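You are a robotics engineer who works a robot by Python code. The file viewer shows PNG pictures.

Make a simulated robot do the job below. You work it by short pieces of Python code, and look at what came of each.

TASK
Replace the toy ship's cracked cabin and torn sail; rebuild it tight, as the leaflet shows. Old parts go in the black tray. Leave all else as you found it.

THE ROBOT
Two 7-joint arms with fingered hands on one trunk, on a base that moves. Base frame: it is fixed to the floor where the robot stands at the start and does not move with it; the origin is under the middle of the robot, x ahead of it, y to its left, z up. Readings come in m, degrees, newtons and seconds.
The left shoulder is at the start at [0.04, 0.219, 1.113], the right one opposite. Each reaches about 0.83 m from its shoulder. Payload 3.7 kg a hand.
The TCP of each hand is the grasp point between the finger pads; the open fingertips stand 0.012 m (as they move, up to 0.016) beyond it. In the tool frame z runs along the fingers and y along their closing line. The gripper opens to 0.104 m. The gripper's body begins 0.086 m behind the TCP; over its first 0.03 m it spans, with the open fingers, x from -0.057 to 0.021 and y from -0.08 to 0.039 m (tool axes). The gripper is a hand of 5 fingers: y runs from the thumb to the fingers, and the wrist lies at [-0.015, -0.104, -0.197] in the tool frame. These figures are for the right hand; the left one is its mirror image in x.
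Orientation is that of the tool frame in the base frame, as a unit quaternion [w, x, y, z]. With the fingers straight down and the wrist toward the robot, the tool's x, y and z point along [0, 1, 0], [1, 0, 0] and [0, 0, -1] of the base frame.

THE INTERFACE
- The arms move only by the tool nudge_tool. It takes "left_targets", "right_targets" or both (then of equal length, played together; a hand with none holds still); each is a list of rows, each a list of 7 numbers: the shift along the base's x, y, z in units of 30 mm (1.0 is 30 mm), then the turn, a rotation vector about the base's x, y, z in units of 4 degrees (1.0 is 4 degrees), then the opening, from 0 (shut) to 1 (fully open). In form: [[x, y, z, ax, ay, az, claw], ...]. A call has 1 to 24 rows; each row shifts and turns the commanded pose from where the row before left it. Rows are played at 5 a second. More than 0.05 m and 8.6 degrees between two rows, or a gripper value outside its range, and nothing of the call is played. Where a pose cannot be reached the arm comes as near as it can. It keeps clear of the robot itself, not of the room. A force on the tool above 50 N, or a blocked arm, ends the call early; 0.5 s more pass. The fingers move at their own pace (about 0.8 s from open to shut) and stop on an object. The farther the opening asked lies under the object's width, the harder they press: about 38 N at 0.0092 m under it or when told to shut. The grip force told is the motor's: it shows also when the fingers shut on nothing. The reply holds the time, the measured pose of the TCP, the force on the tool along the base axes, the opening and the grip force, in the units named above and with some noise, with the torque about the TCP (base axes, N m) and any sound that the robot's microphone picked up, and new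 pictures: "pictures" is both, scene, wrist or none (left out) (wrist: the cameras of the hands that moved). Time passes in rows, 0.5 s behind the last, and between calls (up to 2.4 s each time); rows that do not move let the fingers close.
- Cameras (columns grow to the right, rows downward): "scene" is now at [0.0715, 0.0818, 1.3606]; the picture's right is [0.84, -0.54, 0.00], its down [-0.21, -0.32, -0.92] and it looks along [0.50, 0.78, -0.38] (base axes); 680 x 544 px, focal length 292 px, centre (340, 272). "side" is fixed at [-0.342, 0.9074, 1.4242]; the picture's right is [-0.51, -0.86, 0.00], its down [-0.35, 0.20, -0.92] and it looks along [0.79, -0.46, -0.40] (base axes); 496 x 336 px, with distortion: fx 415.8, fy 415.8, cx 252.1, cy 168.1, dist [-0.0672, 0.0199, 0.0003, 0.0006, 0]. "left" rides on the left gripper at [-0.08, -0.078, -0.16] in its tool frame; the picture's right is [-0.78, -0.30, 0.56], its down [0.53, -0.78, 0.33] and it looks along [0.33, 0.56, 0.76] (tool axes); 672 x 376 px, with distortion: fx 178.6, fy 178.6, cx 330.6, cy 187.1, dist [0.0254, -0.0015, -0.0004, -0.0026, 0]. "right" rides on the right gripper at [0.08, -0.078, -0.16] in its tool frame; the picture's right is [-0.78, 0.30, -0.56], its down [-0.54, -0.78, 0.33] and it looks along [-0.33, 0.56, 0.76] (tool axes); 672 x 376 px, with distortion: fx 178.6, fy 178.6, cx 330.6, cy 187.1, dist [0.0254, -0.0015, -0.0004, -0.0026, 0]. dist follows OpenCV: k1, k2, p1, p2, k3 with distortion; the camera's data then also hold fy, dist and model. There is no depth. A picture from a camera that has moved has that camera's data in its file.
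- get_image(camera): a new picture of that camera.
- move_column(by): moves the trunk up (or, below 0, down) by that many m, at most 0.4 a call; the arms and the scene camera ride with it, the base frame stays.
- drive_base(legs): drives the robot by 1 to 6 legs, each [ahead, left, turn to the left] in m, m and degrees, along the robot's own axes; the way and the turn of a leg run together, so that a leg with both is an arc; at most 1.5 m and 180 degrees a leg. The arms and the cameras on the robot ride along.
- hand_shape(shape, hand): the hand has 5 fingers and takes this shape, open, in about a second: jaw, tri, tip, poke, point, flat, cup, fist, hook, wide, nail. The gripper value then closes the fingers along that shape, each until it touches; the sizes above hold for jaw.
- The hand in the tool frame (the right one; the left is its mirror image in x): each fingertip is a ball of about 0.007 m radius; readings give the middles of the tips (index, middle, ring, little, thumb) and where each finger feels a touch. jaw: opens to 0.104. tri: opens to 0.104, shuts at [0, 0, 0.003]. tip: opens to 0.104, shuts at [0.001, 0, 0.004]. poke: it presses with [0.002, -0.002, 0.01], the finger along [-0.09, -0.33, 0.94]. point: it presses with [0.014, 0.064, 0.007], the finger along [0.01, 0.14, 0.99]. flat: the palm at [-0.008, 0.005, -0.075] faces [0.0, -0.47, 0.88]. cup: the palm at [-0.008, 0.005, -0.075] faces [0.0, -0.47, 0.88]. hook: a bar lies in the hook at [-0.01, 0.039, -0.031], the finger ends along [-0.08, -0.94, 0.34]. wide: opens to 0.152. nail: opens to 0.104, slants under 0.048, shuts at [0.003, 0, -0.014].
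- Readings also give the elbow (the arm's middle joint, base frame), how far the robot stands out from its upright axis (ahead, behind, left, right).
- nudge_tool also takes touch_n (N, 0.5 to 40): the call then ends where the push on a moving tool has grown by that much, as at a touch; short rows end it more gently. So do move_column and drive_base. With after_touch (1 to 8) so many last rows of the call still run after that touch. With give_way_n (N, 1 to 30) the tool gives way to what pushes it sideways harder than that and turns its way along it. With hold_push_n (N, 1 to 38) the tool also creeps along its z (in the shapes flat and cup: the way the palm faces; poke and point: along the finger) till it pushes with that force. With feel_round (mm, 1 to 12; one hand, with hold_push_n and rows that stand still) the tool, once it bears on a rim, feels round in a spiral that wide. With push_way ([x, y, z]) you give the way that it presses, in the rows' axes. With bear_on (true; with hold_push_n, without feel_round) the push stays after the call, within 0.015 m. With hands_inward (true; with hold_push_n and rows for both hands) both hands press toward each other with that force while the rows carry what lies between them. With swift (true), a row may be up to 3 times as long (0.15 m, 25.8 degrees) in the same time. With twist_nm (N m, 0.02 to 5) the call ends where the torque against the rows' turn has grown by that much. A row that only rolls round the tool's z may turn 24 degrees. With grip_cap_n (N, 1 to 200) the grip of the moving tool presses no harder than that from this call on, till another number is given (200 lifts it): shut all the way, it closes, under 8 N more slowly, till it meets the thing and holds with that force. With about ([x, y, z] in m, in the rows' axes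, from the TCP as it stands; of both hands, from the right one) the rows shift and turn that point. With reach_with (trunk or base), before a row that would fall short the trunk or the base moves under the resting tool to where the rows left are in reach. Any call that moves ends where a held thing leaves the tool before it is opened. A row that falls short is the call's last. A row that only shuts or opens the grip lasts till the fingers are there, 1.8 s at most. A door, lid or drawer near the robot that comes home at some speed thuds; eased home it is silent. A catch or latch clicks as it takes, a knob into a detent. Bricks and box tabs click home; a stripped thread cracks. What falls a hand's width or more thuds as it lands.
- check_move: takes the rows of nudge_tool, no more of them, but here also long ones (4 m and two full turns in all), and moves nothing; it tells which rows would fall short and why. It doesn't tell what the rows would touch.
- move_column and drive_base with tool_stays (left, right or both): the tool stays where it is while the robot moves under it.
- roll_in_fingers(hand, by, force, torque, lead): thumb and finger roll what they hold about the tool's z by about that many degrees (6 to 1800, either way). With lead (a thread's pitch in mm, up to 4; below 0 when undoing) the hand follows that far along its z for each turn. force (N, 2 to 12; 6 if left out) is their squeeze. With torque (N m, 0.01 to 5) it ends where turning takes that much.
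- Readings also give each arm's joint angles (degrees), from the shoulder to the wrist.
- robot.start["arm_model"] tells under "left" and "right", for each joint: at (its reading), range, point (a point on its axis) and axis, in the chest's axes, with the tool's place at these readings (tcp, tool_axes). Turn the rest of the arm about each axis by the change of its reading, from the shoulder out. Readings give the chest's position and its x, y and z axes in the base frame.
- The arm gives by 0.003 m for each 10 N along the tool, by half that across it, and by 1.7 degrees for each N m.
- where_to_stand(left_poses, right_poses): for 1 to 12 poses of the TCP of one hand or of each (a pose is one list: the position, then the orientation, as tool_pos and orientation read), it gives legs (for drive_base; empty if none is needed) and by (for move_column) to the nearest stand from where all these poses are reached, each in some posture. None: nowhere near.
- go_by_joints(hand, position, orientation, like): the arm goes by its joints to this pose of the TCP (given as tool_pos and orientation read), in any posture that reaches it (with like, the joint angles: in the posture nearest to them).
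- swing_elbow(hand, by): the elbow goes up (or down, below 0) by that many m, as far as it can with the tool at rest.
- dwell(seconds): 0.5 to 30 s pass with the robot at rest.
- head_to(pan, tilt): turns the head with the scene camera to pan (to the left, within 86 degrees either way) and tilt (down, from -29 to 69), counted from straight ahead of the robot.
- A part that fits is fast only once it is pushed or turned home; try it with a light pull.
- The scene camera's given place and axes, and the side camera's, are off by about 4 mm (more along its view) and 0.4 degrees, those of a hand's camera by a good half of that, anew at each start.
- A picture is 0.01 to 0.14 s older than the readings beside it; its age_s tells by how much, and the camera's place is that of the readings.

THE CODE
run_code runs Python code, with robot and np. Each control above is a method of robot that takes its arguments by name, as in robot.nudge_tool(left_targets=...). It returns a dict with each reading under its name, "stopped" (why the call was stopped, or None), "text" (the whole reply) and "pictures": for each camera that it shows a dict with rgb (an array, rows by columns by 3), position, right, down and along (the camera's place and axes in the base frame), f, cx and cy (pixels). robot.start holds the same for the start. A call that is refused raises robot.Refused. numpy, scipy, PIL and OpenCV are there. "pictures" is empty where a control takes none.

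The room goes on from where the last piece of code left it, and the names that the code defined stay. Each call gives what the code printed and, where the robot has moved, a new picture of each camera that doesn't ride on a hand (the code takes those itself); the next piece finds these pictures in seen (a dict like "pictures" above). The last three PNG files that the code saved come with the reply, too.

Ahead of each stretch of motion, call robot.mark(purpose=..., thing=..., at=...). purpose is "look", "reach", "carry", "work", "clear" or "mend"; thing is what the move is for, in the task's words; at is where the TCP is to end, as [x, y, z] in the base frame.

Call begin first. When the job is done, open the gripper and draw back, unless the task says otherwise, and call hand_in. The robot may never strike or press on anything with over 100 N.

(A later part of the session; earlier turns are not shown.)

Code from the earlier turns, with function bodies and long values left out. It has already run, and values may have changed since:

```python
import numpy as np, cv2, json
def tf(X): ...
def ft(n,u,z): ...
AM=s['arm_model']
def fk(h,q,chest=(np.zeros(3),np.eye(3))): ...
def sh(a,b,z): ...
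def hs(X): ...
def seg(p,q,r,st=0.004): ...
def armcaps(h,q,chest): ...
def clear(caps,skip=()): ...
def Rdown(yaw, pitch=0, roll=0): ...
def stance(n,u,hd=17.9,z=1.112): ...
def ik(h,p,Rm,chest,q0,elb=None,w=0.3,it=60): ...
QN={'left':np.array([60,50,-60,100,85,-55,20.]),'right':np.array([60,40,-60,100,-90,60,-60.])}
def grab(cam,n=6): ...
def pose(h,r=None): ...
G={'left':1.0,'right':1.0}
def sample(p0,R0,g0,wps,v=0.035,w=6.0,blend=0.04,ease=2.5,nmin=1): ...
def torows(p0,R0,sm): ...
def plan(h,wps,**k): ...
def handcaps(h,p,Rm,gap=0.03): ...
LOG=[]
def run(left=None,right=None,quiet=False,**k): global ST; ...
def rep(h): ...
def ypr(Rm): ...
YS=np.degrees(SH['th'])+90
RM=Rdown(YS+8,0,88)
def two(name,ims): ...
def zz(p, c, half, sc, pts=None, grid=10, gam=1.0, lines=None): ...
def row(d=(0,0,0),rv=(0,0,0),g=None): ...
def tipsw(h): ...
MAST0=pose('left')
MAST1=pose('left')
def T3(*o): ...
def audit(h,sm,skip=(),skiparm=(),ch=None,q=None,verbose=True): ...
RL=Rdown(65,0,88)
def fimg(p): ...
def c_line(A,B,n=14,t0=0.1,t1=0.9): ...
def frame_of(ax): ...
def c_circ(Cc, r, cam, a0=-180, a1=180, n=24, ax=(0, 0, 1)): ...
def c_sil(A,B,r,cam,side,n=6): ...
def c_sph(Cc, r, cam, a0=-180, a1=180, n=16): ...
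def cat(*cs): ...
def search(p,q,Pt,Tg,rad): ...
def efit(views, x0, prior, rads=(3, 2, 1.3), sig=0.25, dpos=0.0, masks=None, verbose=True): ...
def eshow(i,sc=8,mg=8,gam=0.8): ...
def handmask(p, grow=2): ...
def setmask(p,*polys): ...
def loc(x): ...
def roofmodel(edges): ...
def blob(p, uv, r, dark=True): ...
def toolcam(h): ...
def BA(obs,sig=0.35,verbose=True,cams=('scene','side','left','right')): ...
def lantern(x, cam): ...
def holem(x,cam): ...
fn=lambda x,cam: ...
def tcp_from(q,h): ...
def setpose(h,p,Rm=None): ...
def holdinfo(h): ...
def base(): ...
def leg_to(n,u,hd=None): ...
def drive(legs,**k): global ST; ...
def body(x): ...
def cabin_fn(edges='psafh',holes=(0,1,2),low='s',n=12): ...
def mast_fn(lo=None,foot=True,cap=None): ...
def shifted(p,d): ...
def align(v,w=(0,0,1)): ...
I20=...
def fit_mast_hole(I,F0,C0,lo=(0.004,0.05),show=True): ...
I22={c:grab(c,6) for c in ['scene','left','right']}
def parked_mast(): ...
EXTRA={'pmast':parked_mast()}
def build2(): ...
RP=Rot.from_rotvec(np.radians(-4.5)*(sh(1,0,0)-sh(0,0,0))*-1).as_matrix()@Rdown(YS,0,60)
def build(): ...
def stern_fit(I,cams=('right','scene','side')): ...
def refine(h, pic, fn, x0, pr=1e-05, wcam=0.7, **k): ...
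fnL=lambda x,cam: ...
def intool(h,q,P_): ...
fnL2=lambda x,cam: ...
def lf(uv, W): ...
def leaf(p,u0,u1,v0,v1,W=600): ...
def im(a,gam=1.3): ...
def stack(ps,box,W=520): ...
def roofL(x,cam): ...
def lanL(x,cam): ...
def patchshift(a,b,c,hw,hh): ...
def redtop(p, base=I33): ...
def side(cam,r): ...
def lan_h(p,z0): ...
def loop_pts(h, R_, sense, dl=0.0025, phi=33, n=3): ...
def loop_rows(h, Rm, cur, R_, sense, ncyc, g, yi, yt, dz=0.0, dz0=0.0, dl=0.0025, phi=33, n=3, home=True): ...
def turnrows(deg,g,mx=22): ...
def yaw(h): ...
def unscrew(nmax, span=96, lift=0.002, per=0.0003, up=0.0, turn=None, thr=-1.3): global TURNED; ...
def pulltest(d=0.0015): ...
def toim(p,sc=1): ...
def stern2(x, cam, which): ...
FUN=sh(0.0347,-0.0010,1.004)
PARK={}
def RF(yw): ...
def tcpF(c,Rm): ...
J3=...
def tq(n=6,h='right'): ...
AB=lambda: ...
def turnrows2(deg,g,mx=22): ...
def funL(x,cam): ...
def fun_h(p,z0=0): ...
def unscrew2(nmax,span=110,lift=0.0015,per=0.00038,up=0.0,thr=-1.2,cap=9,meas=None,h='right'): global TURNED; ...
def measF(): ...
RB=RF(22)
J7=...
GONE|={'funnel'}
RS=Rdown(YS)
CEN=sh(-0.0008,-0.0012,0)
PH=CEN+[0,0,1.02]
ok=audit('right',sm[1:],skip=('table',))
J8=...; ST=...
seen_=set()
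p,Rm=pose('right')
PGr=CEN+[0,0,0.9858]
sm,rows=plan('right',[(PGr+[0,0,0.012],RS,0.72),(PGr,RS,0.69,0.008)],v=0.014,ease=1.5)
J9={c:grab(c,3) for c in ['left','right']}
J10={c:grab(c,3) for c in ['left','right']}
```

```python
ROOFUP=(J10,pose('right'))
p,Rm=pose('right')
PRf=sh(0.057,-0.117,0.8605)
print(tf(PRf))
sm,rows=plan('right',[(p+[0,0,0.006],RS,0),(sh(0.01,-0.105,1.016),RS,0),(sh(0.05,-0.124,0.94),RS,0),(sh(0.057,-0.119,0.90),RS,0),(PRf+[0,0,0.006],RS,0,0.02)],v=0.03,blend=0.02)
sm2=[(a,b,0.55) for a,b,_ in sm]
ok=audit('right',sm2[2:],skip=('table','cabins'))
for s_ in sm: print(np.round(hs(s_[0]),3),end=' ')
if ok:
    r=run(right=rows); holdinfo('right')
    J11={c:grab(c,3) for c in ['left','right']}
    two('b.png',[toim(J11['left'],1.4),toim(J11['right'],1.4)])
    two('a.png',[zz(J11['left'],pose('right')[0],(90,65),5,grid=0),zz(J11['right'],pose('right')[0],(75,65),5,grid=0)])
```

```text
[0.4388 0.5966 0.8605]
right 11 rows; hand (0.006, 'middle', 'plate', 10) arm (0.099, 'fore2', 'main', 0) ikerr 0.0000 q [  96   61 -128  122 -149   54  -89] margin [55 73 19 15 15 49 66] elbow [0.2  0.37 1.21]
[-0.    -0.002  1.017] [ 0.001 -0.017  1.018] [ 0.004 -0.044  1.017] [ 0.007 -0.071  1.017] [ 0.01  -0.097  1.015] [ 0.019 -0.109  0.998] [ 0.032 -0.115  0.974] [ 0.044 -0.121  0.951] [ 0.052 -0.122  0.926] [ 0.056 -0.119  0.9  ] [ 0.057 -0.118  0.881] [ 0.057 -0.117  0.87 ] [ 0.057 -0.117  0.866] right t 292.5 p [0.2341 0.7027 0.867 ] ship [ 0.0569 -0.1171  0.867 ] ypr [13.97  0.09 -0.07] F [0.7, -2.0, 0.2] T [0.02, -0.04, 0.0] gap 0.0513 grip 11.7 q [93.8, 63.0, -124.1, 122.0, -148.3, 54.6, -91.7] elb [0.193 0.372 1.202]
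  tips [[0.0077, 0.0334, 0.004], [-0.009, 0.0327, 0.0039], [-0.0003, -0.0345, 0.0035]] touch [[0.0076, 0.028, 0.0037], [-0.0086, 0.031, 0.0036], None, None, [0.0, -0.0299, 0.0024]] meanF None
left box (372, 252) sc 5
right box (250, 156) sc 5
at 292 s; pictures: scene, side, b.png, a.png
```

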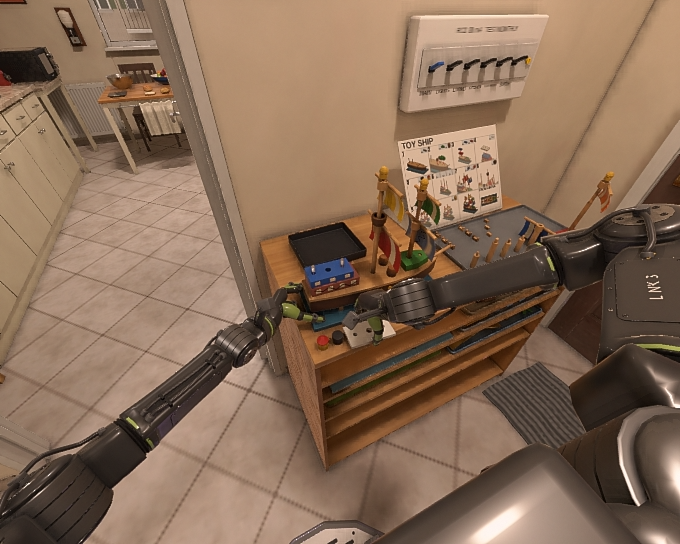

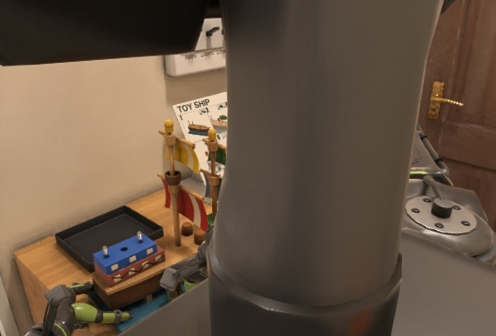

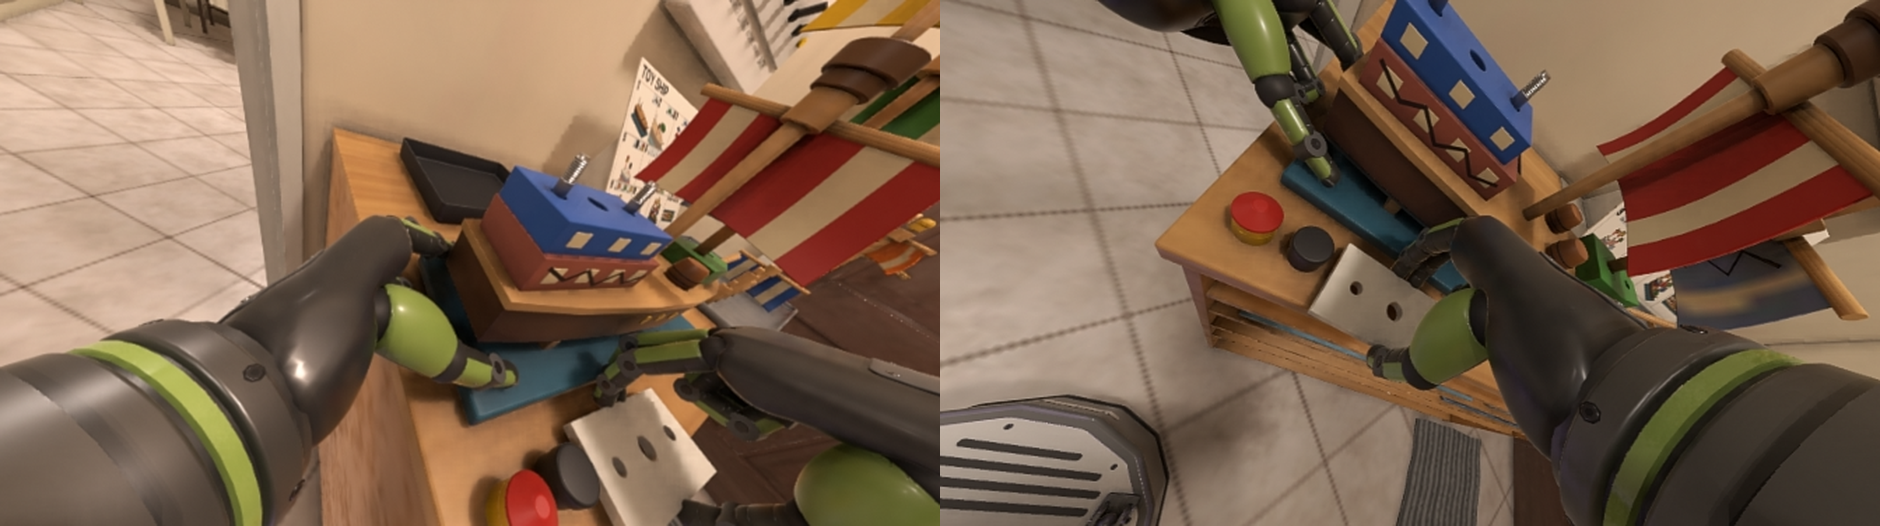

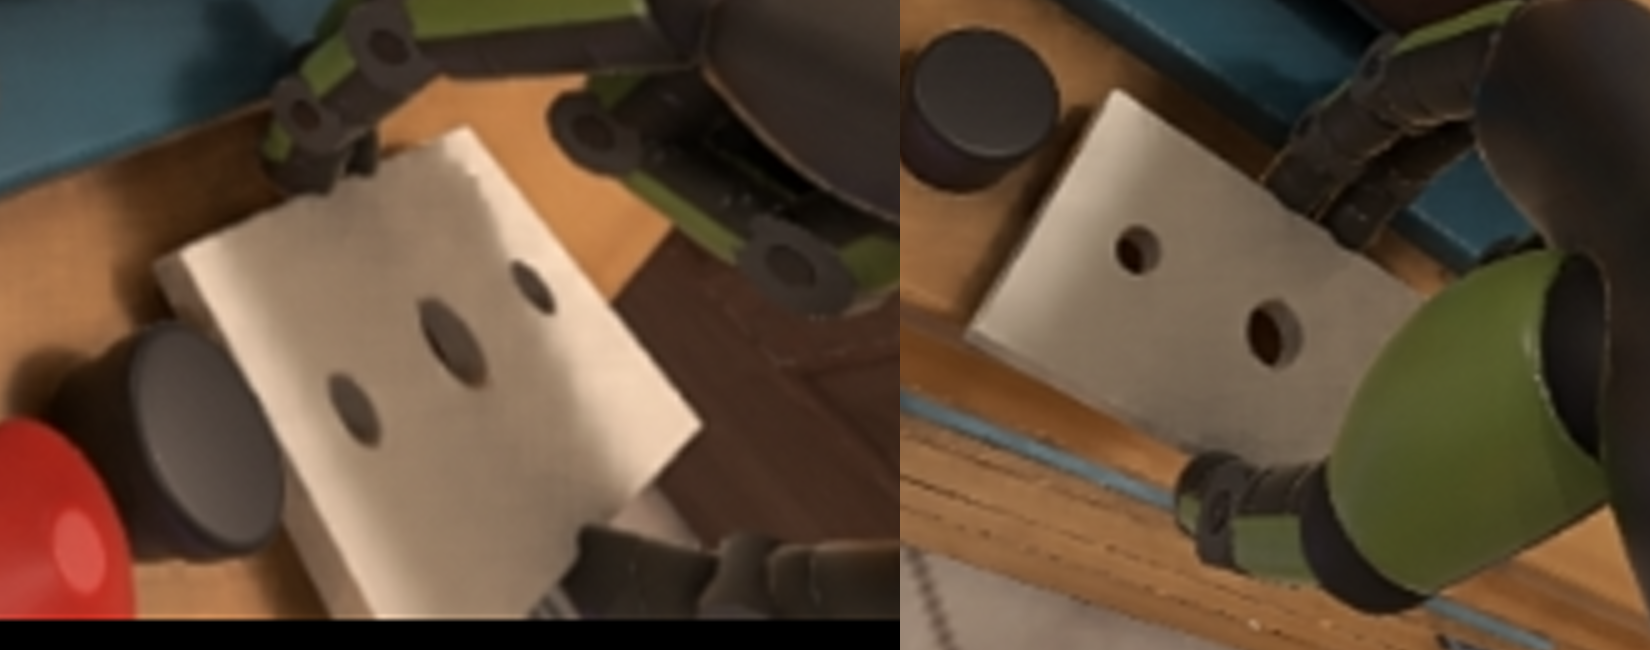

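```python
Ls=[[ft(0.42,u,0.850) for u in np.linspace(0.3,0.74,20)],[ft(0.41,u,0.850) for u in np.linspace(0.3,0.74,20)],[sh(a,-0.0695,0.850) for a in np.linspace(-0.06,0.297,20)],[sh(a,-0.0695,0.8625) for a in np.linspace(-0.06,0.297,20)]]
two('a.png',[zz(J11['right'],(250,190),(110,90),5,lines=Ls,grid=0),zz(J11['left'],(460,290),(80,70),5,lines=Ls,grid=0)])
```

```text
right box (140, 100) sc 5
left box (380, 220) sc 5
at 292 s; pictures: a.png
```

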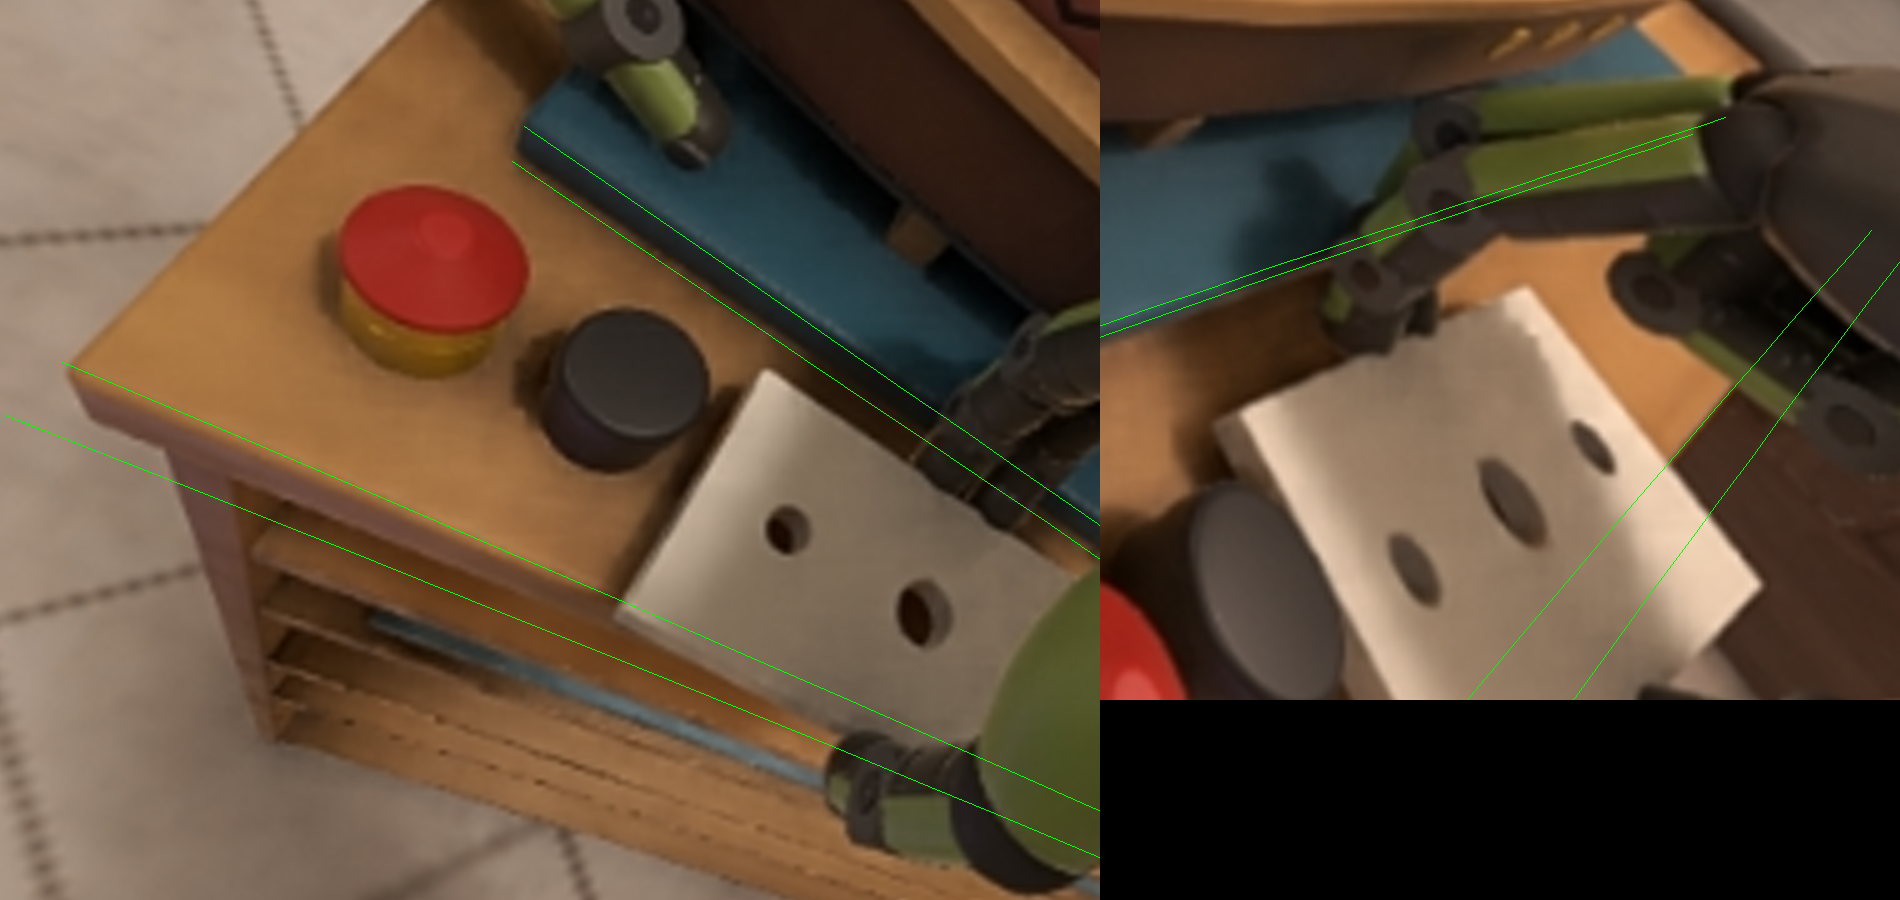

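```python
r=run(right=[row((0,0,-0.003),g=0)]+[row((0,0,-0.0012),g=0)]*7,touch_n=1.5); holdinfo('right')
```

```text
right t 293.4 p [0.234  0.7028 0.8669] ship [ 0.0568 -0.1172  0.8669] ypr [13.97  0.07  0.09] F [-0.5, -0.2, -0.1] T [0.02, -0.02, -0.03] gap 0.0513 grip 12.4 q [93.7, 63.0, -124.0, 122.0, -148.3, 54.7, -91.7] elb [0.192 0.371 1.2  ]
  STOPPED: stopped in row 2 (right hand): the force on the tool changed by as much as was asked; the commanded pose now lies on the row's line, as far along as the tool got
  extra {'stopped in row 2 (right hand)': "the force on the tool changed by as much as was asked; the commanded pose now lies on the row's line, as far along as the tool got"}
  tips [[0.0077, 0.0334, 0.004], [-0.009, 0.0327, 0.0039], [-0.0003, -0.0345, 0.0035]] touch [[0.0076, 0.0275, 0.0044], [-0.0083, 0.0283, 0.0046], None, None, [-0.0001, -0.0304, 0.0033]] meanF None
at 293 s; pictures: scene, side
```

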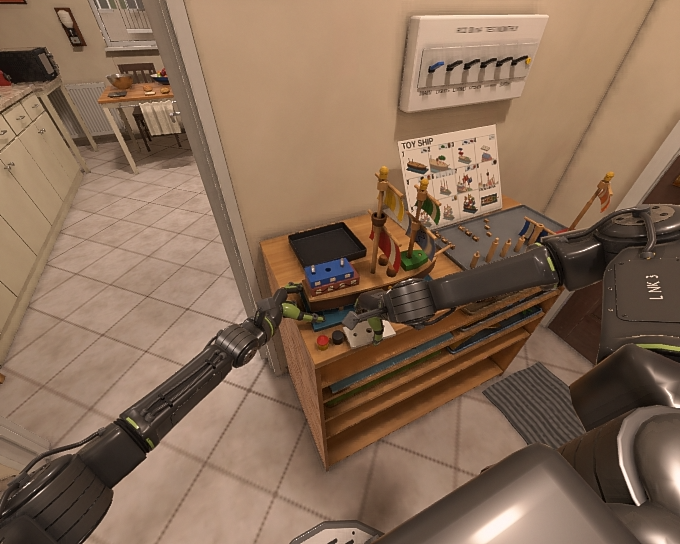

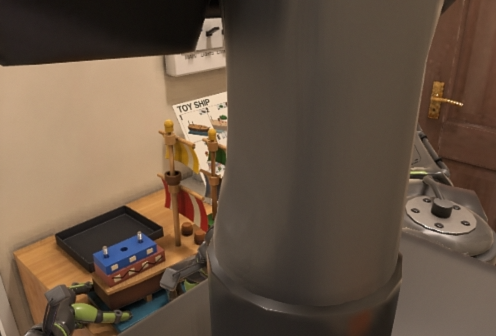

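```python
r=run(right=[row((0,0,-0.0012),g=0),row((0,0,-0.0012),g=0),row(g=0),row(g=0),row(g=0)]); holdinfo('right')
J12={c:grab(c,3) for c in ['left','right','scene']}
two('a.png',[zz(J12['left'],tipsw('right')[0],(40,35),10,grid=0,gam=0.7),zz(J12['right'],pose('right')[0],(60,55),6,grid=0,gam=0.7)])
```

```text
right t 294.4 p [0.2343 0.7028 0.8668] ship [ 0.0569 -0.1169  0.8668] ypr [14.06  0.23  0.11] F [-1.6, 0.3, 2.9] T [-0.01, -0.12, -0.01] gap 0.0513 grip 11.4 q [93.4, 63.0, -123.9, 122.0, -149.0, 54.6, -91.4] elb [0.192 0.371 1.2  ]
  tips [[0.0077, 0.0334, 0.004], [-0.0094, 0.0316, 0.0038], [0.0014, -0.035, 0.0029]] touch [[0.0075, 0.028, 0.0035], [-0.0077, 0.0337, 0.003], None, None, [0.0003, -0.0297, 0.0029]] meanF [-1.28, 0.03, 3.12]
left box (390, 248) sc 10
right box (266, 165) sc 6
at 294 s; pictures: scene, side, a.png
```

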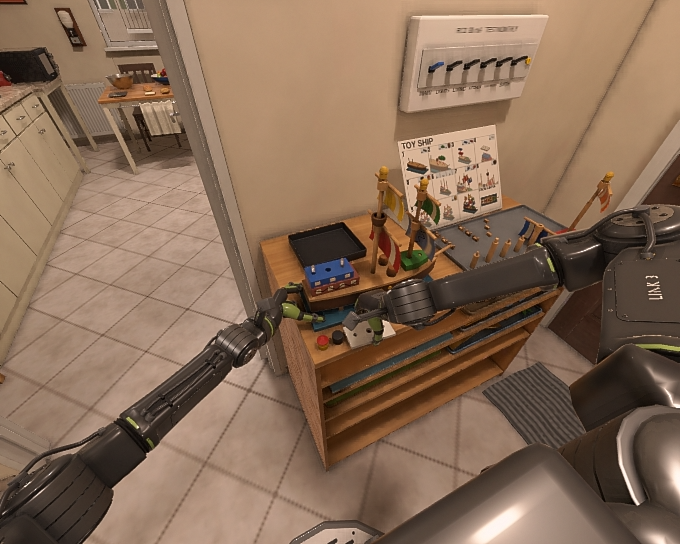

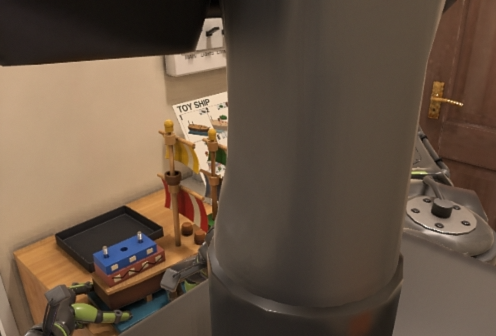

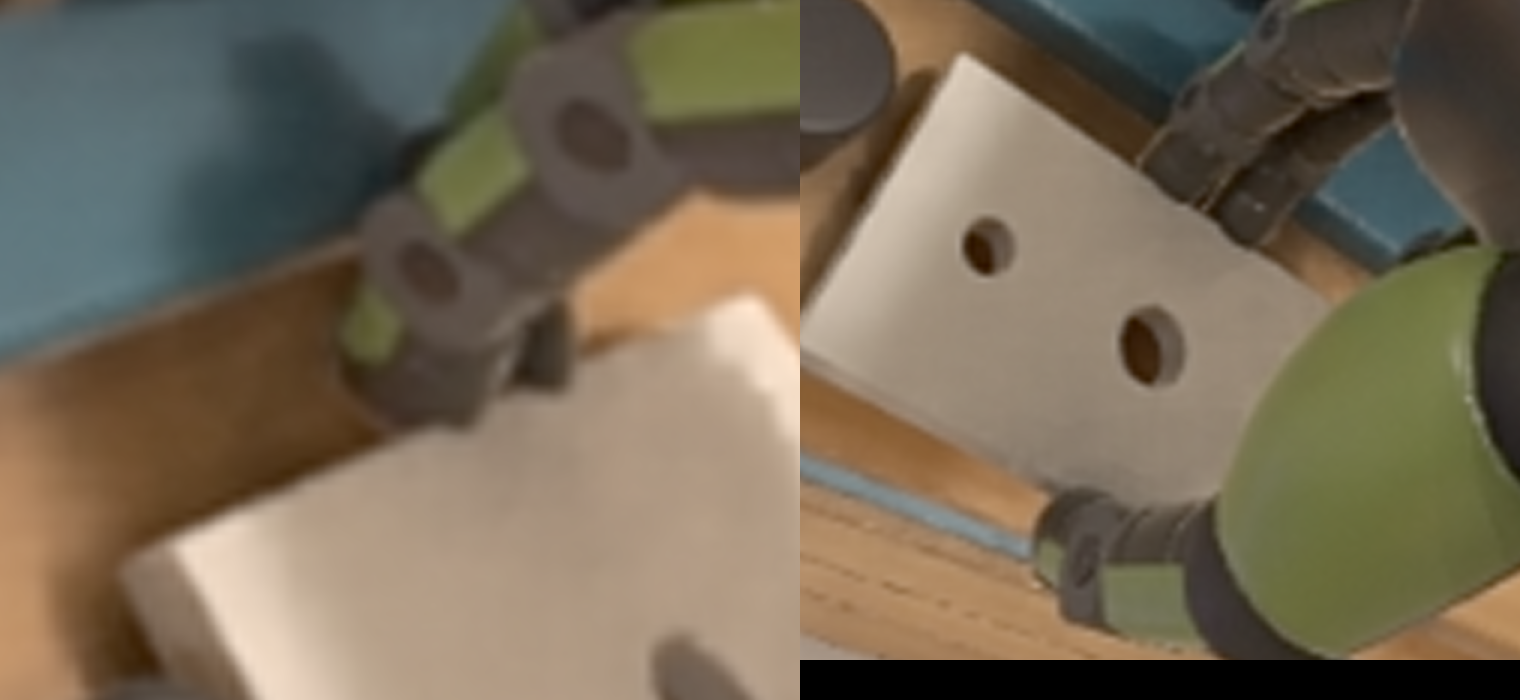

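```python
RR_=Rdown(25); PRf=ft(0.444,0.309,0.8605)
def rectpts(c,yw,L_,W_,z):
    y=np.array([np.cos(np.radians(yw)),np.sin(np.radians(yw)),0]); x=np.cross([0,0,1],y); c=np.array([c[0],c[1],z])
    cs=[c+sx*L_*x+sy*W_*y for sx,sy in((1,1),(1,-1),(-1,-1),(-1,1),(1,1))]
    return [a+(b-a)*t for a,b in zip(cs[:-1],cs[1:]) for t in np.linspace(0,1,6)]
Ls=[rectpts(PRf,25,0.055,0.029,0.85),[sh(a,-0.0695,0.850) for a in np.linspace(0.2,0.297,10)]+[sh(0.297,b,0.85) for b in np.linspace(-0.0695,0.068,10)],[ft(n,0.238,0.85) for n in np.linspace(0.435,0.71,10)]]
two('a.png',[zz(J7['left'],PRf,(45,35),9,lines=Ls,grid=0),zz(J8['right'],PRf,(50,35),9,lines=Ls,grid=0)])
JS=J3 and grab('scene',3)
pp_=seen['scene']
two('b.png',[zz(I22['scene'],PRf,(60,45),8,lines=Ls,grid=0),zz(I20['side'],PRf,(50,45),8,lines=Ls,grid=0)])
p,Rm=pose('right')
sm,rows=plan('right',[(p+[0,0,0.012]+ft(-0.003,0,0),RS,0,0.012),(ft(0.41,0.56,0.905),RS,0),(ft(0.405,0.42,0.91),Rdown(20),0),(ft(0.43,0.32,0.90),RR_,0),(PRf+[0,0,0.02],RR_,0,0.02),(PRf+[0,0,0.007],RR_,0,0.012)],v=0.035,blend=0.02)
sm2=[(a,b,0.6) for a,b,_ in sm]
ok=audit('right',sm2[2:],skip=('table',))
```

```text
left box (479, 216) sc 9
right box (350, 317) sc 9
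scene box (81, 347) sc 8
side box (232, 202) sc 8
right 13 rows; hand (0.024, 'index', 'plate', 11) arm (0.115, 'fore2', 'main', 0) ikerr 0.0937 q [ -29   99   -2   84  -97   18 -170] margin [33 35 20 16 19 59  2] elbow [0.07 0.33 1.23]
at 294 s; pictures: a.png, b.png
```

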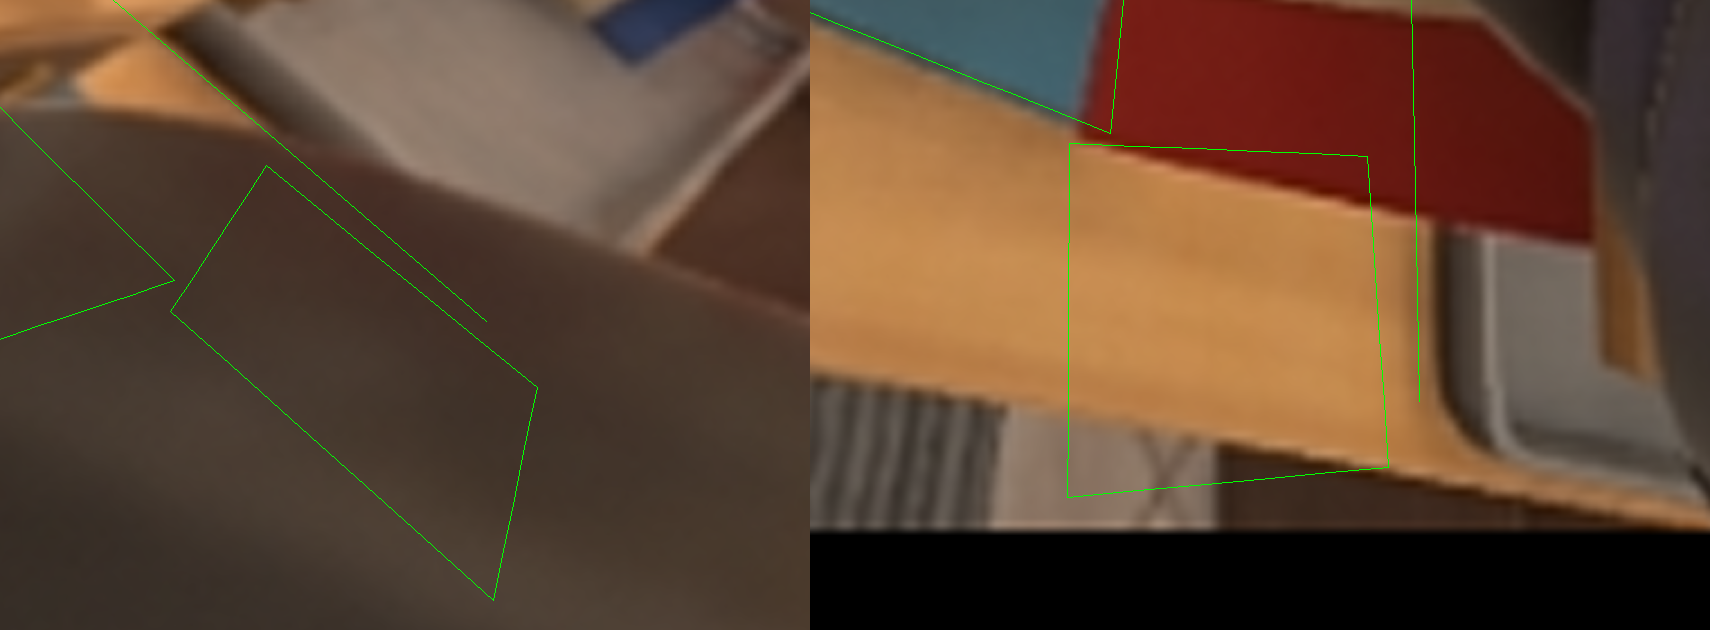

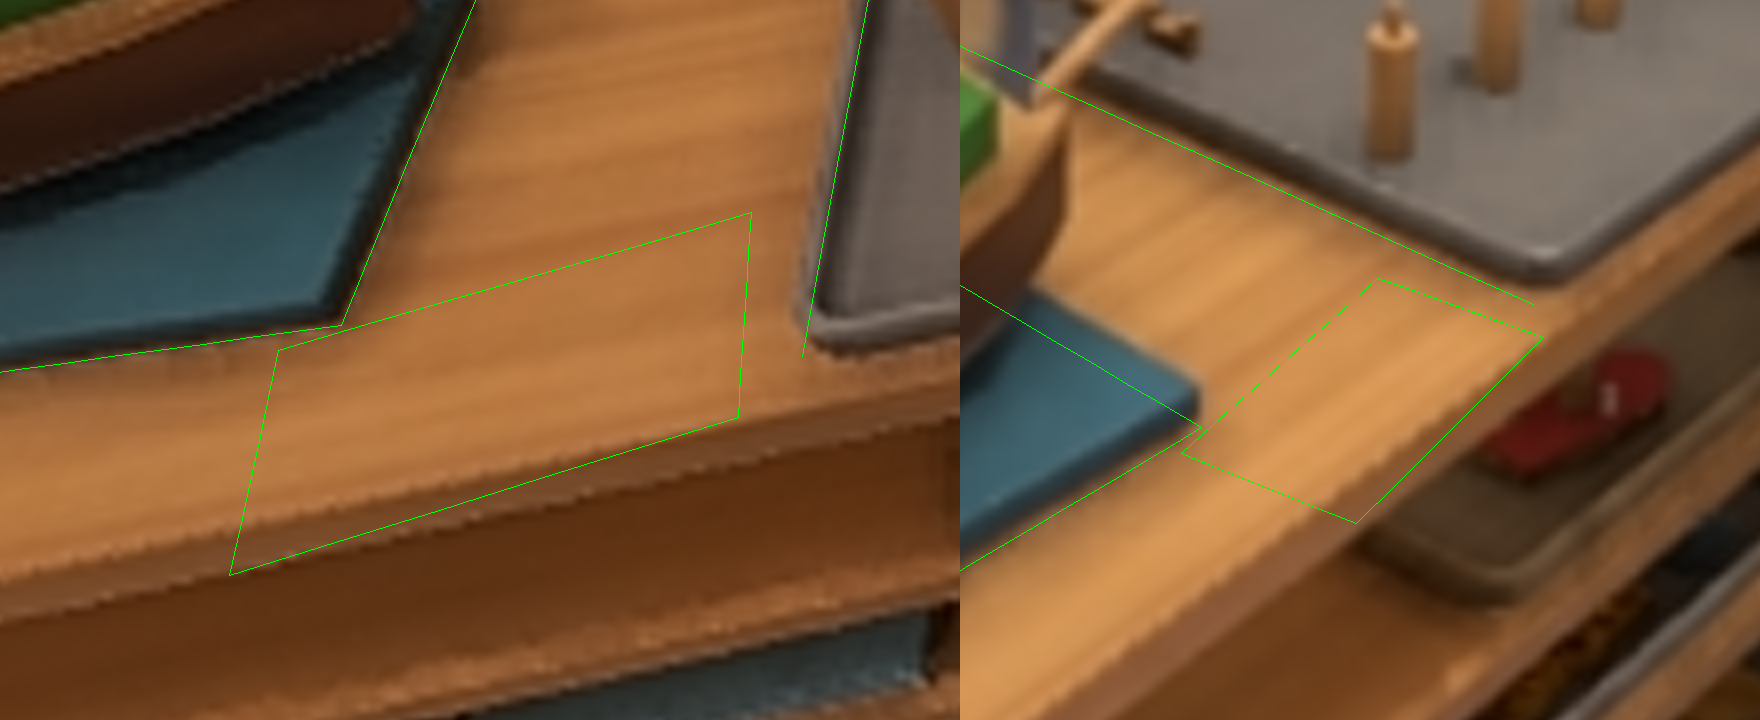

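```python
print('QN',QN,'MAST0',MAST0,'MAST1',MAST1, 'RM',ypr(RM), 'RL',ypr(RL), 'RP',ypr(RP))
for i,r_ in enumerate(LOG[:70]):
    if i%2==0: print(i,r_['clock'],np.round(tf([*r_['robot x, y, heading'][:2],0])[:2],2),'L',np.round(tf(r_['left_tool_pos']),3),np.round(ypr(pose('left',r_)[1])),np.round(r_['left_joint angles']).astype(int),r_['left_finger_gap'],round(r_['chest position'][2],2))
```

```text
QN {'left': array([ 60.,  50., -60., 100.,  85., -55.,  20.]), 'right': array([ 60.,  40., -60., 100., -90.,  60., -60.])} MAST0 (array([0.3322, 0.785 , 1.0693]), array([[-0.0089,  0.9267,  0.3758],
       [ 0.0298,  0.3759, -0.9262],
       [-0.9995,  0.003 , -0.031 ]])) MAST1 (array([0.3328, 0.7868, 1.204 ]), array([[-0.0124,  0.9255,  0.3786],
       [ 0.0322,  0.3788, -0.9249],
       [-0.9994,  0.0007, -0.0345]])) RM [21.97 -0.   88.  ] RL [65. -0. 88.] RP [13.97  4.5  60.  ]
0 17.7 [0.06 0.87] L [0.553 0.711 1.074] [22. -0. 87.] [ 30  33 -47 122  -5 -38 137] 0.0434 1.2
2 21.4 [0.06 0.87] L [0.557 0.645 1.069] [22.  0. 88.] [ 33  21 -50 112 -12 -38 136] 0.0091 1.2
4 23.7 [0.06 0.87] L [0.558 0.644 1.074] [22. -0. 88.] [ 34  21 -50 112 -10 -40 135] 0.009 1.2
6 28.3 [0.06 0.87] L [0.559 0.646 1.204] [22.  0. 88.] [ 52  20 -48 118   7 -57 132] 0.0 1.2
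8 37.3 [0.06 0.87] L [0.459 1.302 1.16 ] [65. -0. 88.] [-48  21  86 127 104 -42  54] 0.0 1.2
10 41.2 [0.06 0.87] L [0.459 1.302 1.16 ] [65. -0. 88.] [-48  21  86 127 104 -42  54] 0.0 1.2
12 46.2 [0.06 0.87] L [0.46  1.301 1.161] [65. -0. 88.] [-48  21  86 127 104 -42  54] 0.0 1.21
14 49.6 [0.06 0.87] L [0.459 1.3   1.161] [65. -0. 88.] [-47  21  86 127 104 -42  54] 0.0 1.2
16 58.7 [-0.    0.01] L [0.239 0.543 1.159] [82. -0. 88.] [-48  21  86 127 104 -42  54] 0.0 1.2
18 68.0 [-0.    0.01] L [ 0.483 -0.169  1.075] [32. -3. 90.] [ 27   1 -48 107  -8 -39 120] 0.0 1.2
20 72.4 [-0.    0.01] L [ 0.493 -0.165  1.036] [32. -3. 90.] [ 24   2 -48 102 -10 -31 120] 0.0169 1.2
22 78.9 [-0.    0.01] L [ 0.375 -0.061  1.021] [14.  0. 60.] [ 40  35 -61 133  24 -53 104] 0.0315 1.2
24 88.7 [-0.    0.87] L [0.563 0.707 0.894] [14.  5. 60.] [ 49  11 -70  73  34 -18  83] 0.0963 1.21
26 91.7 [-0.    0.87] L [0.564 0.689 0.878] [14.  5. 61.] [ 49   7 -72  65  36 -12  81] 0.1002 1.2
28 97.1 [-0.    0.87] L [0.564 0.69  0.871] [14.  5. 61.] [ 49   7 -72  64  36 -11  81] 0.0927 1.2
30 101.6 [-0.    0.87] L [0.564 0.691 0.871] [14.  6. 61.] [ 49   7 -72  64  36 -11  81] 0.0928 1.2
32 104.4 [-0.    0.87] L [0.565 0.691 0.873] [14.  5. 61.] [ 48   7 -72  65  35 -11  81] 0.0926 1.2
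34 120.0 [-0.    0.87] L [0.563 0.69  0.872] [14.  5. 61.] [ 49   7 -73  64  36 -10  81] 0.0933 1.2
36 158.4 [-0.    0.87] L [0.565 0.69  0.871] [14.  5. 61.] [ 49   7 -73  64  36 -10  81] 0.093 1.2
38 165.2 [-0.    0.87] L [0.564 0.69  0.871] [14.  6. 61.] [ 49   7 -73  64  36 -11  81] 0.0933 1.2
40 172.2 [-0.    0.87] L [0.565 0.69  0.871] [14.  6. 61.] [ 49   7 -73  64  36 -11  81] 0.0932 1.2
42 182.0 [-0.    0.87] L [0.565 0.69  0.871] [14.  6. 61.] [ 49   7 -73  64  36 -10  81] 0.0935 1.2
44 192.1 [-0.    0.87] L [0.565 0.69  0.871] [14.  5. 61.] [ 49   7 -73  64  36 -10  81] 0.0935 1.2
46 200.9 [-0.    0.87] L [0.565 0.69  0.871] [14.  5. 61.] [ 49   7 -73  64  36 -10  81] 0.0935 1.2
48 207.0 [-0.    0.87] L [0.564 0.69  0.871] [14.  5. 61.] [ 49   7 -73  64  36 -10  81] 0.0937 1.2
50 211.9 [-0.    0.87] L [0.564 0.69  0.871] [14.  5. 61.] [ 49   7 -73  64  36 -10  81] 0.0937 1.2
52 214.9 [-0.    0.87] L [0.564 0.69  0.871] [14.  5. 61.] [ 49   7 -73  64  36 -10  81] 0.0937 1.2
54 222.6 [-0.    0.87] L [0.564 0.69  0.871] [14.  5. 61.] [ 49   7 -73  64  36 -10  81] 0.0937 1.2
56 226.7 [-0.    0.87] L [0.564 0.69  0.871] [14.  5. 61.] [ 49   7 -73  64  36 -10  81] 0.0937 1.2
58 237.2 [-0.    0.87] L [0.565 0.69  0.871] [14.  6. 61.] [ 49   7 -73  64  36 -10  81] 0.0937 1.2
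60 247.0 [-0.    0.87] L [0.565 0.69  0.871] [14.  5. 61.] [ 49   7 -73  64  36 -10  80] 0.0937 1.21
62 256.9 [-0.    0.87] L [0.565 0.69  0.871] [14.  5. 61.] [ 49   7 -72  64  36 -11  81] 0.0937 1.2
64 266.3 [-0.    0.87] L [0.564 0.69  0.873] [14.  5. 61.] [ 49   7 -72  64  36 -10  81] 0.0938 1.2
66 275.6 [-0.    0.87] L [0.564 0.69  0.873] [14.  5. 61.] [ 49   7 -73  64  36 -10  80] 0.0938 1.2
68 280.6 [-0.    0.87] L [0.564 0.69  0.873] [14.  5. 61.] [ 49   7 -73  64  36 -11  81] 0.0939 1.2
at 294 s; pictures: none, as the robot has not moved
```

```python
def chk(h,name,P_,Rm,ch,q,skip=(),gap=0.05):
    q,er=ik(h,P_,Rm,ch,q,it=80); rg=np.array(AM[h]['range']); mg=np.minimum(q-rg[:,0],rg[:,1]-q)
    print('  %-10s'%name,np.round(q).astype(int),'err %.3f'%er,'minmargin J%d %d'%(mg.argmin()+1,mg.min()),clear(armcaps(h,q,ch),skip+('lefthand',)),clear(handcaps(h,P_,Rm,gap),skip+('lefthand',)),np.round(tf(fk(h,q,ch)[2][3]),2)); return q
for st_ in [(0.0,0.70),(0.03,0.64),(-0.02,0.60)]:
    ch=stance(st_[0],st_[1],17.3,1.204); print(st_)
    q=np.array(ST['right_joint angles'])
    q1=chk('right','gap',PRf,RR_,ch,q,('table',))
    q=chk('right','stern',CEN+[0,0,0.95],RS,ch,np.array([108,45,-118,102,-117,56,-108.]),('cabins','dowels'))
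    q=chk('right','stern hi',CEN+[0,0,1.03],RS,ch,q,('cabins','dowels'))
    for yw in(35,-20,-60,-75): q=chk('right','fun %d'%yw,FUN+[0,0,.003],RF(yw),ch,q,('cabins','dowels'),0.03)
    for yw in(-60,-20,35): q=chk('right','lan %d'%yw,sh(-0.035,0,1.003),Rdown(yw),ch,q,('cabins','dowels'),0.03)
    q=chk('right','plant',*PARK['lantern'],ch,q,('table','plantern'),0.03)
    q=chk('left','red',sh(0.009,0,0.947),RS,ch,QN['left'],('cabins','dowels','hull'))
    q=chk('left','tray',ft(0.745,0.575,0.872),Rdown(10),ch,q,('table','blacktray'))
    q=chk('left','mast',*MAST0,ch,np.array([33,21,-50,112,-12,-38,136.]),('cabins',),0.02)
```

```text
(0.0, 0.7)
  gap        [ 103   78 -134  108 -128   28 -133] err 0.000 minmargin J3 12 (0.141, 'fore2', 'bluesail') (0.024, 'index', 'plate') [0.12 0.17 1.21]
  stern      [ 100   19 -115   93 -121   63  -90] err 0.000 minmargin J3 32 (0.032, 'fore2', 'main') (0.01, 'middle', 'hull') [0.34 0.39 1.25]
  stern hi   [ 108   20 -110   94 -111   68  -96] err 0.000 minmargin J3 36 (0.069, 'fore2', 'main') (0.051, 'knuck', 'main') [0.33 0.38 1.29]
  fun 35     [ 108   27 -114   98 -114   57 -118] err 0.000 minmargin J3 33 (0.037, 'fore2', 'main') (0.027, 'body', 'main') [0.31 0.35 1.29]
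  fun -20    [ 105   10 -113   81 -105   90  -75] err 0.000 minmargin J6 24 (0.065, 'fore2', 'main') (0.016, 'knuck', 'main') [0.34 0.44 1.28]
  fun -60    [ 100   -2 -111   54  -93  108  -55] err 0.000 minmargin J6 7 (0.052, 'fore', 'main') (0.028, 'knuck', 'main') [0.35 0.5  1.25]
  fun -75    [  98   -7 -112   40  -89  113  -50] err 0.000 minmargin J6 2 (0.05, 'fore', 'main') (0.029, 'knuck', 'main') [0.35 0.53 1.24]
  lan -60    [ 100  -11 -112   48  -94  104  -48] err 0.000 minmargin J6 10 (0.088, 'fore', 'main') (0.062, 'index', 'hull') [0.34 0.55 1.25]
  lan -20    [ 105    2 -113   77 -105   85  -67] err 0.000 minmargin J2 25 (0.078, 'fore', 'main') (0.062, 'index', 'hull') [0.35 0.48 1.28]
  lan 35     [ 106   19 -113   91 -109   52 -115] err 0.000 minmargin J3 34 (0.046, 'fore2', 'main') (0.062, 'index', 'hull') [0.33 0.39 1.28]
  plant      [  93   13 -120  106 -138   65  -75] err 0.000 minmargin J5 26 (0.066, 'fore', 'main') (0.009, 'middle', 'plate') [0.35 0.42 1.21]
  red        [ 73   6 -78  81  37 -82  68] err 0.000 minmargin J2 29 (0.096, 'fore2', 'main') (0.031, 'cam', 'main') [0.35 0.93 1.12]
  tray       [ 75 -21 -96   9  63 -34  40] err 0.063 minmargin J2 2 (0.016, 'fore2', 'dowels') (-0.004, 'cam', 'main') [0.32 0.78 1.13]
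  mast       [ 51  32 -64  98  13 -11 134] err 0.000 minmargin J7 38 (0.154, 'fore2', 'dowels') (0.021, 'little', 'dowels') [0.26 1.07 1.04]
(0.03, 0.64)
  gap        [  98   77 -131  120 -144   37 -115] err 0.000 minmargin J3 16 (0.141, 'fore2', 'bluesail') (0.024, 'index', 'plate') [0.15 0.11 1.2 ]
  stern      [ 100   11 -113   93 -121   69  -83] err 0.000 minmargin J2 33 (0.018, 'fore2', 'main') (0.01, 'middle', 'hull') [0.38 0.37 1.25]
  stern hi   [ 108   12 -108   94 -112   73  -89] err 0.000 minmargin J2 35 (0.06, 'fore2', 'main') (0.051, 'knuck', 'main') [0.37 0.37 1.29]
  fun 35     [ 107   19 -111  100 -116   63 -109] err 0.000 minmargin J3 35 (0.032, 'fore2', 'main') (0.027, 'body', 'main') [0.36 0.33 1.29]
  fun -20    [ 105    2 -110   80 -104   95  -69] err 0.000 minmargin J6 20 (0.052, 'fore2', 'main') (0.016, 'knuck', 'main') [0.38 0.42 1.28]
  fun -60    [  99   -9 -109   53  -92  111  -49] err 0.000 minmargin J6 3 (0.034, 'fore', 'main') (0.028, 'knuck', 'main') [0.38 0.48 1.25]
  fun -75    [ 100  -14 -116   40  -80  113  -43] err 0.000 minmargin J6 2 (0.041, 'fore', 'main') (0.029, 'knuck', 'main') [0.37 0.51 1.25]
  lan -60    [ 101  -21 -116   42  -87  105  -46] err 0.000 minmargin J2 2 (0.081, 'fore', 'main') (0.062, 'index', 'hull') [0.35 0.55 1.25]
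  lan -20    [ 108   -7 -116   74  -98   85  -62] err 0.000 minmargin J2 15 (0.075, 'fore', 'main') (0.062, 'index', 'hull') [0.37 0.47 1.29]
  lan 35     [ 109   10 -116   92 -109   53 -105] err 0.000 minmargin J3 31 (0.043, 'fore2', 'main') (0.062, 'index', 'hull') [0.37 0.38 1.3 ]
  plant      [  96   -1 -123  103 -133   66  -66] err 0.000 minmargin J2 22 (0.043, 'fore', 'main') (0.009, 'middle', 'plate') [0.38 0.44 1.23]
  red        [ 70  18 -77  97  37 -86  70] err 0.000 minmargin J6 29 (0.096, 'fore2', 'main') (0.031, 'cam', 'main') [0.36 0.93 1.11]
  tray       [ 74 -21 -82   4  58 -43  28] err 0.038 minmargin J4 2 (0.019, 'fore2', 'dowels') (-0.004, 'cam', 'main') [0.35 0.72 1.13]
  mast       [ 47  44 -61 107  15  -8 135] err 0.000 minmargin J4 36 (0.154, 'fore2', 'dowels') (0.021, 'little', 'dowels') [0.26 1.06 1.05]
(-0.02, 0.6)
  gap        [  96   64 -127  113 -142   39 -108] err 0.000 minmargin J3 19 (0.141, 'fore2', 'bluesail') (0.024, 'index', 'plate') [0.17 0.1  1.21]
  stern      [  97    1 -112   74 -116   65  -92] err 0.000 minmargin J2 24 (0.032, 'fore2', 'main') (0.01, 'middle', 'hull') [0.33 0.39 1.24]
  stern hi   [ 105    3 -107   75 -109   70  -98] err 0.000 minmargin J2 25 (0.066, 'fore2', 'main') (0.051, 'knuck', 'main') [0.33 0.38 1.28]
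  fun 35     [ 104   10 -110   83 -111   61 -118] err 0.000 minmargin J2 33 (0.035, 'fore2', 'main') (0.027, 'body', 'main') [0.32 0.34 1.27]
  fun -20    [ 101   -9 -111   56 -103   92  -81] err 0.000 minmargin J2 13 (0.065, 'fore2', 'main') (0.016, 'knuck', 'main') [0.32 0.44 1.26]
  fun -60    [  91  -21  -93   23 -115  111  -65] err 0.018 minmargin J2 2 (0.058, 'fore', 'main') (0.028, 'knuck', 'main') [0.31 0.51 1.21]
  fun -75    [  92  -21  -96   20 -107  112  -53] err 0.033 minmargin J2 2 (0.054, 'fore2', 'main') (0.029, 'knuck', 'main') [0.31 0.51 1.21]
  lan -60    [  91  -21  -91   32 -117  107  -51] err 0.044 minmargin J2 2 (0.069, 'fore', 'main') (0.062, 'index', 'hull') [0.31 0.51 1.21]
  lan -20    [  92  -16  -96   47 -121   94  -80] err 0.000 minmargin J2 6 (0.068, 'fore', 'main') (0.062, 'index', 'hull') [0.32 0.48 1.21]
  lan 35     [  92    4  -94   72 -118   65 -122] err 0.000 minmargin J2 26 (0.031, 'fore2', 'main') (0.062, 'index', 'hull') [0.33 0.37 1.21]
  plant      [  80   -1 -105   86 -138   72  -88] err 0.000 minmargin J2 22 (0.075, 'fore', 'main') (0.009, 'middle', 'plate') [0.33 0.4  1.14]
  red        [ 72  22 -75  88  40 -78  62] err 0.000 minmargin J6 36 (0.096, 'fore2', 'main') (0.031, 'cam', 'main') [0.31 0.91 1.11]
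  tray       [ 73 -10 -86  16  58 -44  31] err 0.083 minmargin J2 12 (-0.008, 'fore2', 'dowels') (-0.004, 'cam', 'main') [0.32 0.74 1.12]
  mast       [ 58  47 -71  95  20   4 136] err 0.000 minmargin J7 35 (0.154, 'fore2', 'dowels') (0.021, 'little', 'dowels') [0.22 1.03 1.09]
at 294 s; pictures: none, as the robot has not moved
```

```python
pL,RLc=pose('left'); p,Rm=pose('right')
EXTRA.pop('lefthand'); OB=build2()
RLw=Rdown(14,0,15)
smL,rowsL=plan('left',[(pL+ft(0,0.012,0.014),RLc,0.95,0.01),(ft(0.555,0.80,0.93),RLc,0.9),(ft(0.46,1.04,1.02),RLw,0.8)],v=0.04,w=7,blend=0.03)
smR,rowsR=plan('right',[(p+[0,0,0.012]+ft(-0.003,0,0),RS,0,0.01),(ft(0.40,0.57,0.905),RS,0),(ft(0.395,0.50,0.91),Rdown(20),0)],v=0.02,blend=0.015)
a1=audit('left',smL[2:],skip=('table',)); a2=audit('right',[(a,b,0.6) for a,b,_ in smR][2:],skip=('table',))
if a1 and a2:
    robot.mark(purpose='carry',thing='cabin roof',at=[float(x) for x in PRf])
    r=run(left=rowsL,right=rowsR); holdinfo('right')
    if not r['stopped']: r=drive([leg_to(0.0,0.728)]); rep('right'); holdinfo('right')
```

```text
left 12 rows; hand (0.01, 'thumb', 'plate', 0) arm (0.142, 'fore2', 'plantern', 0) ikerr 0.0000 q [ 81  64 -78 124  63 -64  67] margin [ 89  34  69  20 101  51  90] elbow [0.2  1.36 1.18]
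right 8 rows; hand (0.02, 'middle', 'plate', 0) arm (0.114, 'fore2', 'main', 0) ikerr 0.0000 q [ 106   89 -126  125 -131   46 -129] margin [64 58 21 13 18 58 43] elbow [0.06 0.33 1.19]
left t 297.7 p [0.1158 1.1324 1.0042] ship [-0.3886 -0.1282  1.0042] ypr [14.69 -0.39 13.79] F [0.3, -0.2, -0.5] T [-0.01, 0.02, 0.06] gap 0.0884 grip 3.4 q [76.4, 63.3, -76.4, 125.4, 59.1, -65.7, 68.1] elb [0.202 1.358 1.172]
right t 297.7 p [0.2234 0.5965 0.906 ] ship [ 0.1574 -0.1531  0.906 ] ypr [19.38 -0.39 -0.15] F [0.2, -0.2, 0.0] T [0.01, 0.0, 0.02] gap 0.0513 grip 12.1 q [99.2, 88.9, -120.7, 124.7, -131.6, 45.0, -128.6] elb [0.058 0.33  1.198]
  tips [[0.0088, 0.0333, 0.0033], [-0.0096, 0.0328, 0.0041], [-0.0004, -0.0347, 0.0029]] touch [[0.0094, 0.0276, 0.0044], [-0.0091, 0.0283, 0.0038], None, None, [-0.0003, -0.0306, 0.0029]] meanF None
base [ 0.0022  0.7265 17.1   ] t 299.7 stopped None stands [0.532, 0.313, 0.56, 0.603] {}
right t 299.7 p [0.2676 0.4636 0.9066] ship [ 0.297  -0.1423  0.9066] ypr [19.63 -0.48 -0.08] F [0.3, 0.4, 0.0] T [0.0, 0.01, 0.0] gap 0.0513 grip 11.8 q [99.2, 88.8, -120.7, 124.6, -131.6, 45.0, -128.7] elb [0.063 0.19  1.199]
  tips [[0.0088, 0.0333, 0.0033], [-0.0096, 0.0328, 0.0041], [-0.0004, -0.0347, 0.0029]] touch [[0.0089, 0.0278, 0.0043], [-0.0092, 0.0278, 0.0039], None, None, [-0.0006, -0.0302, 0.0034]] meanF None
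at 300 s; pictures: scene, side
```

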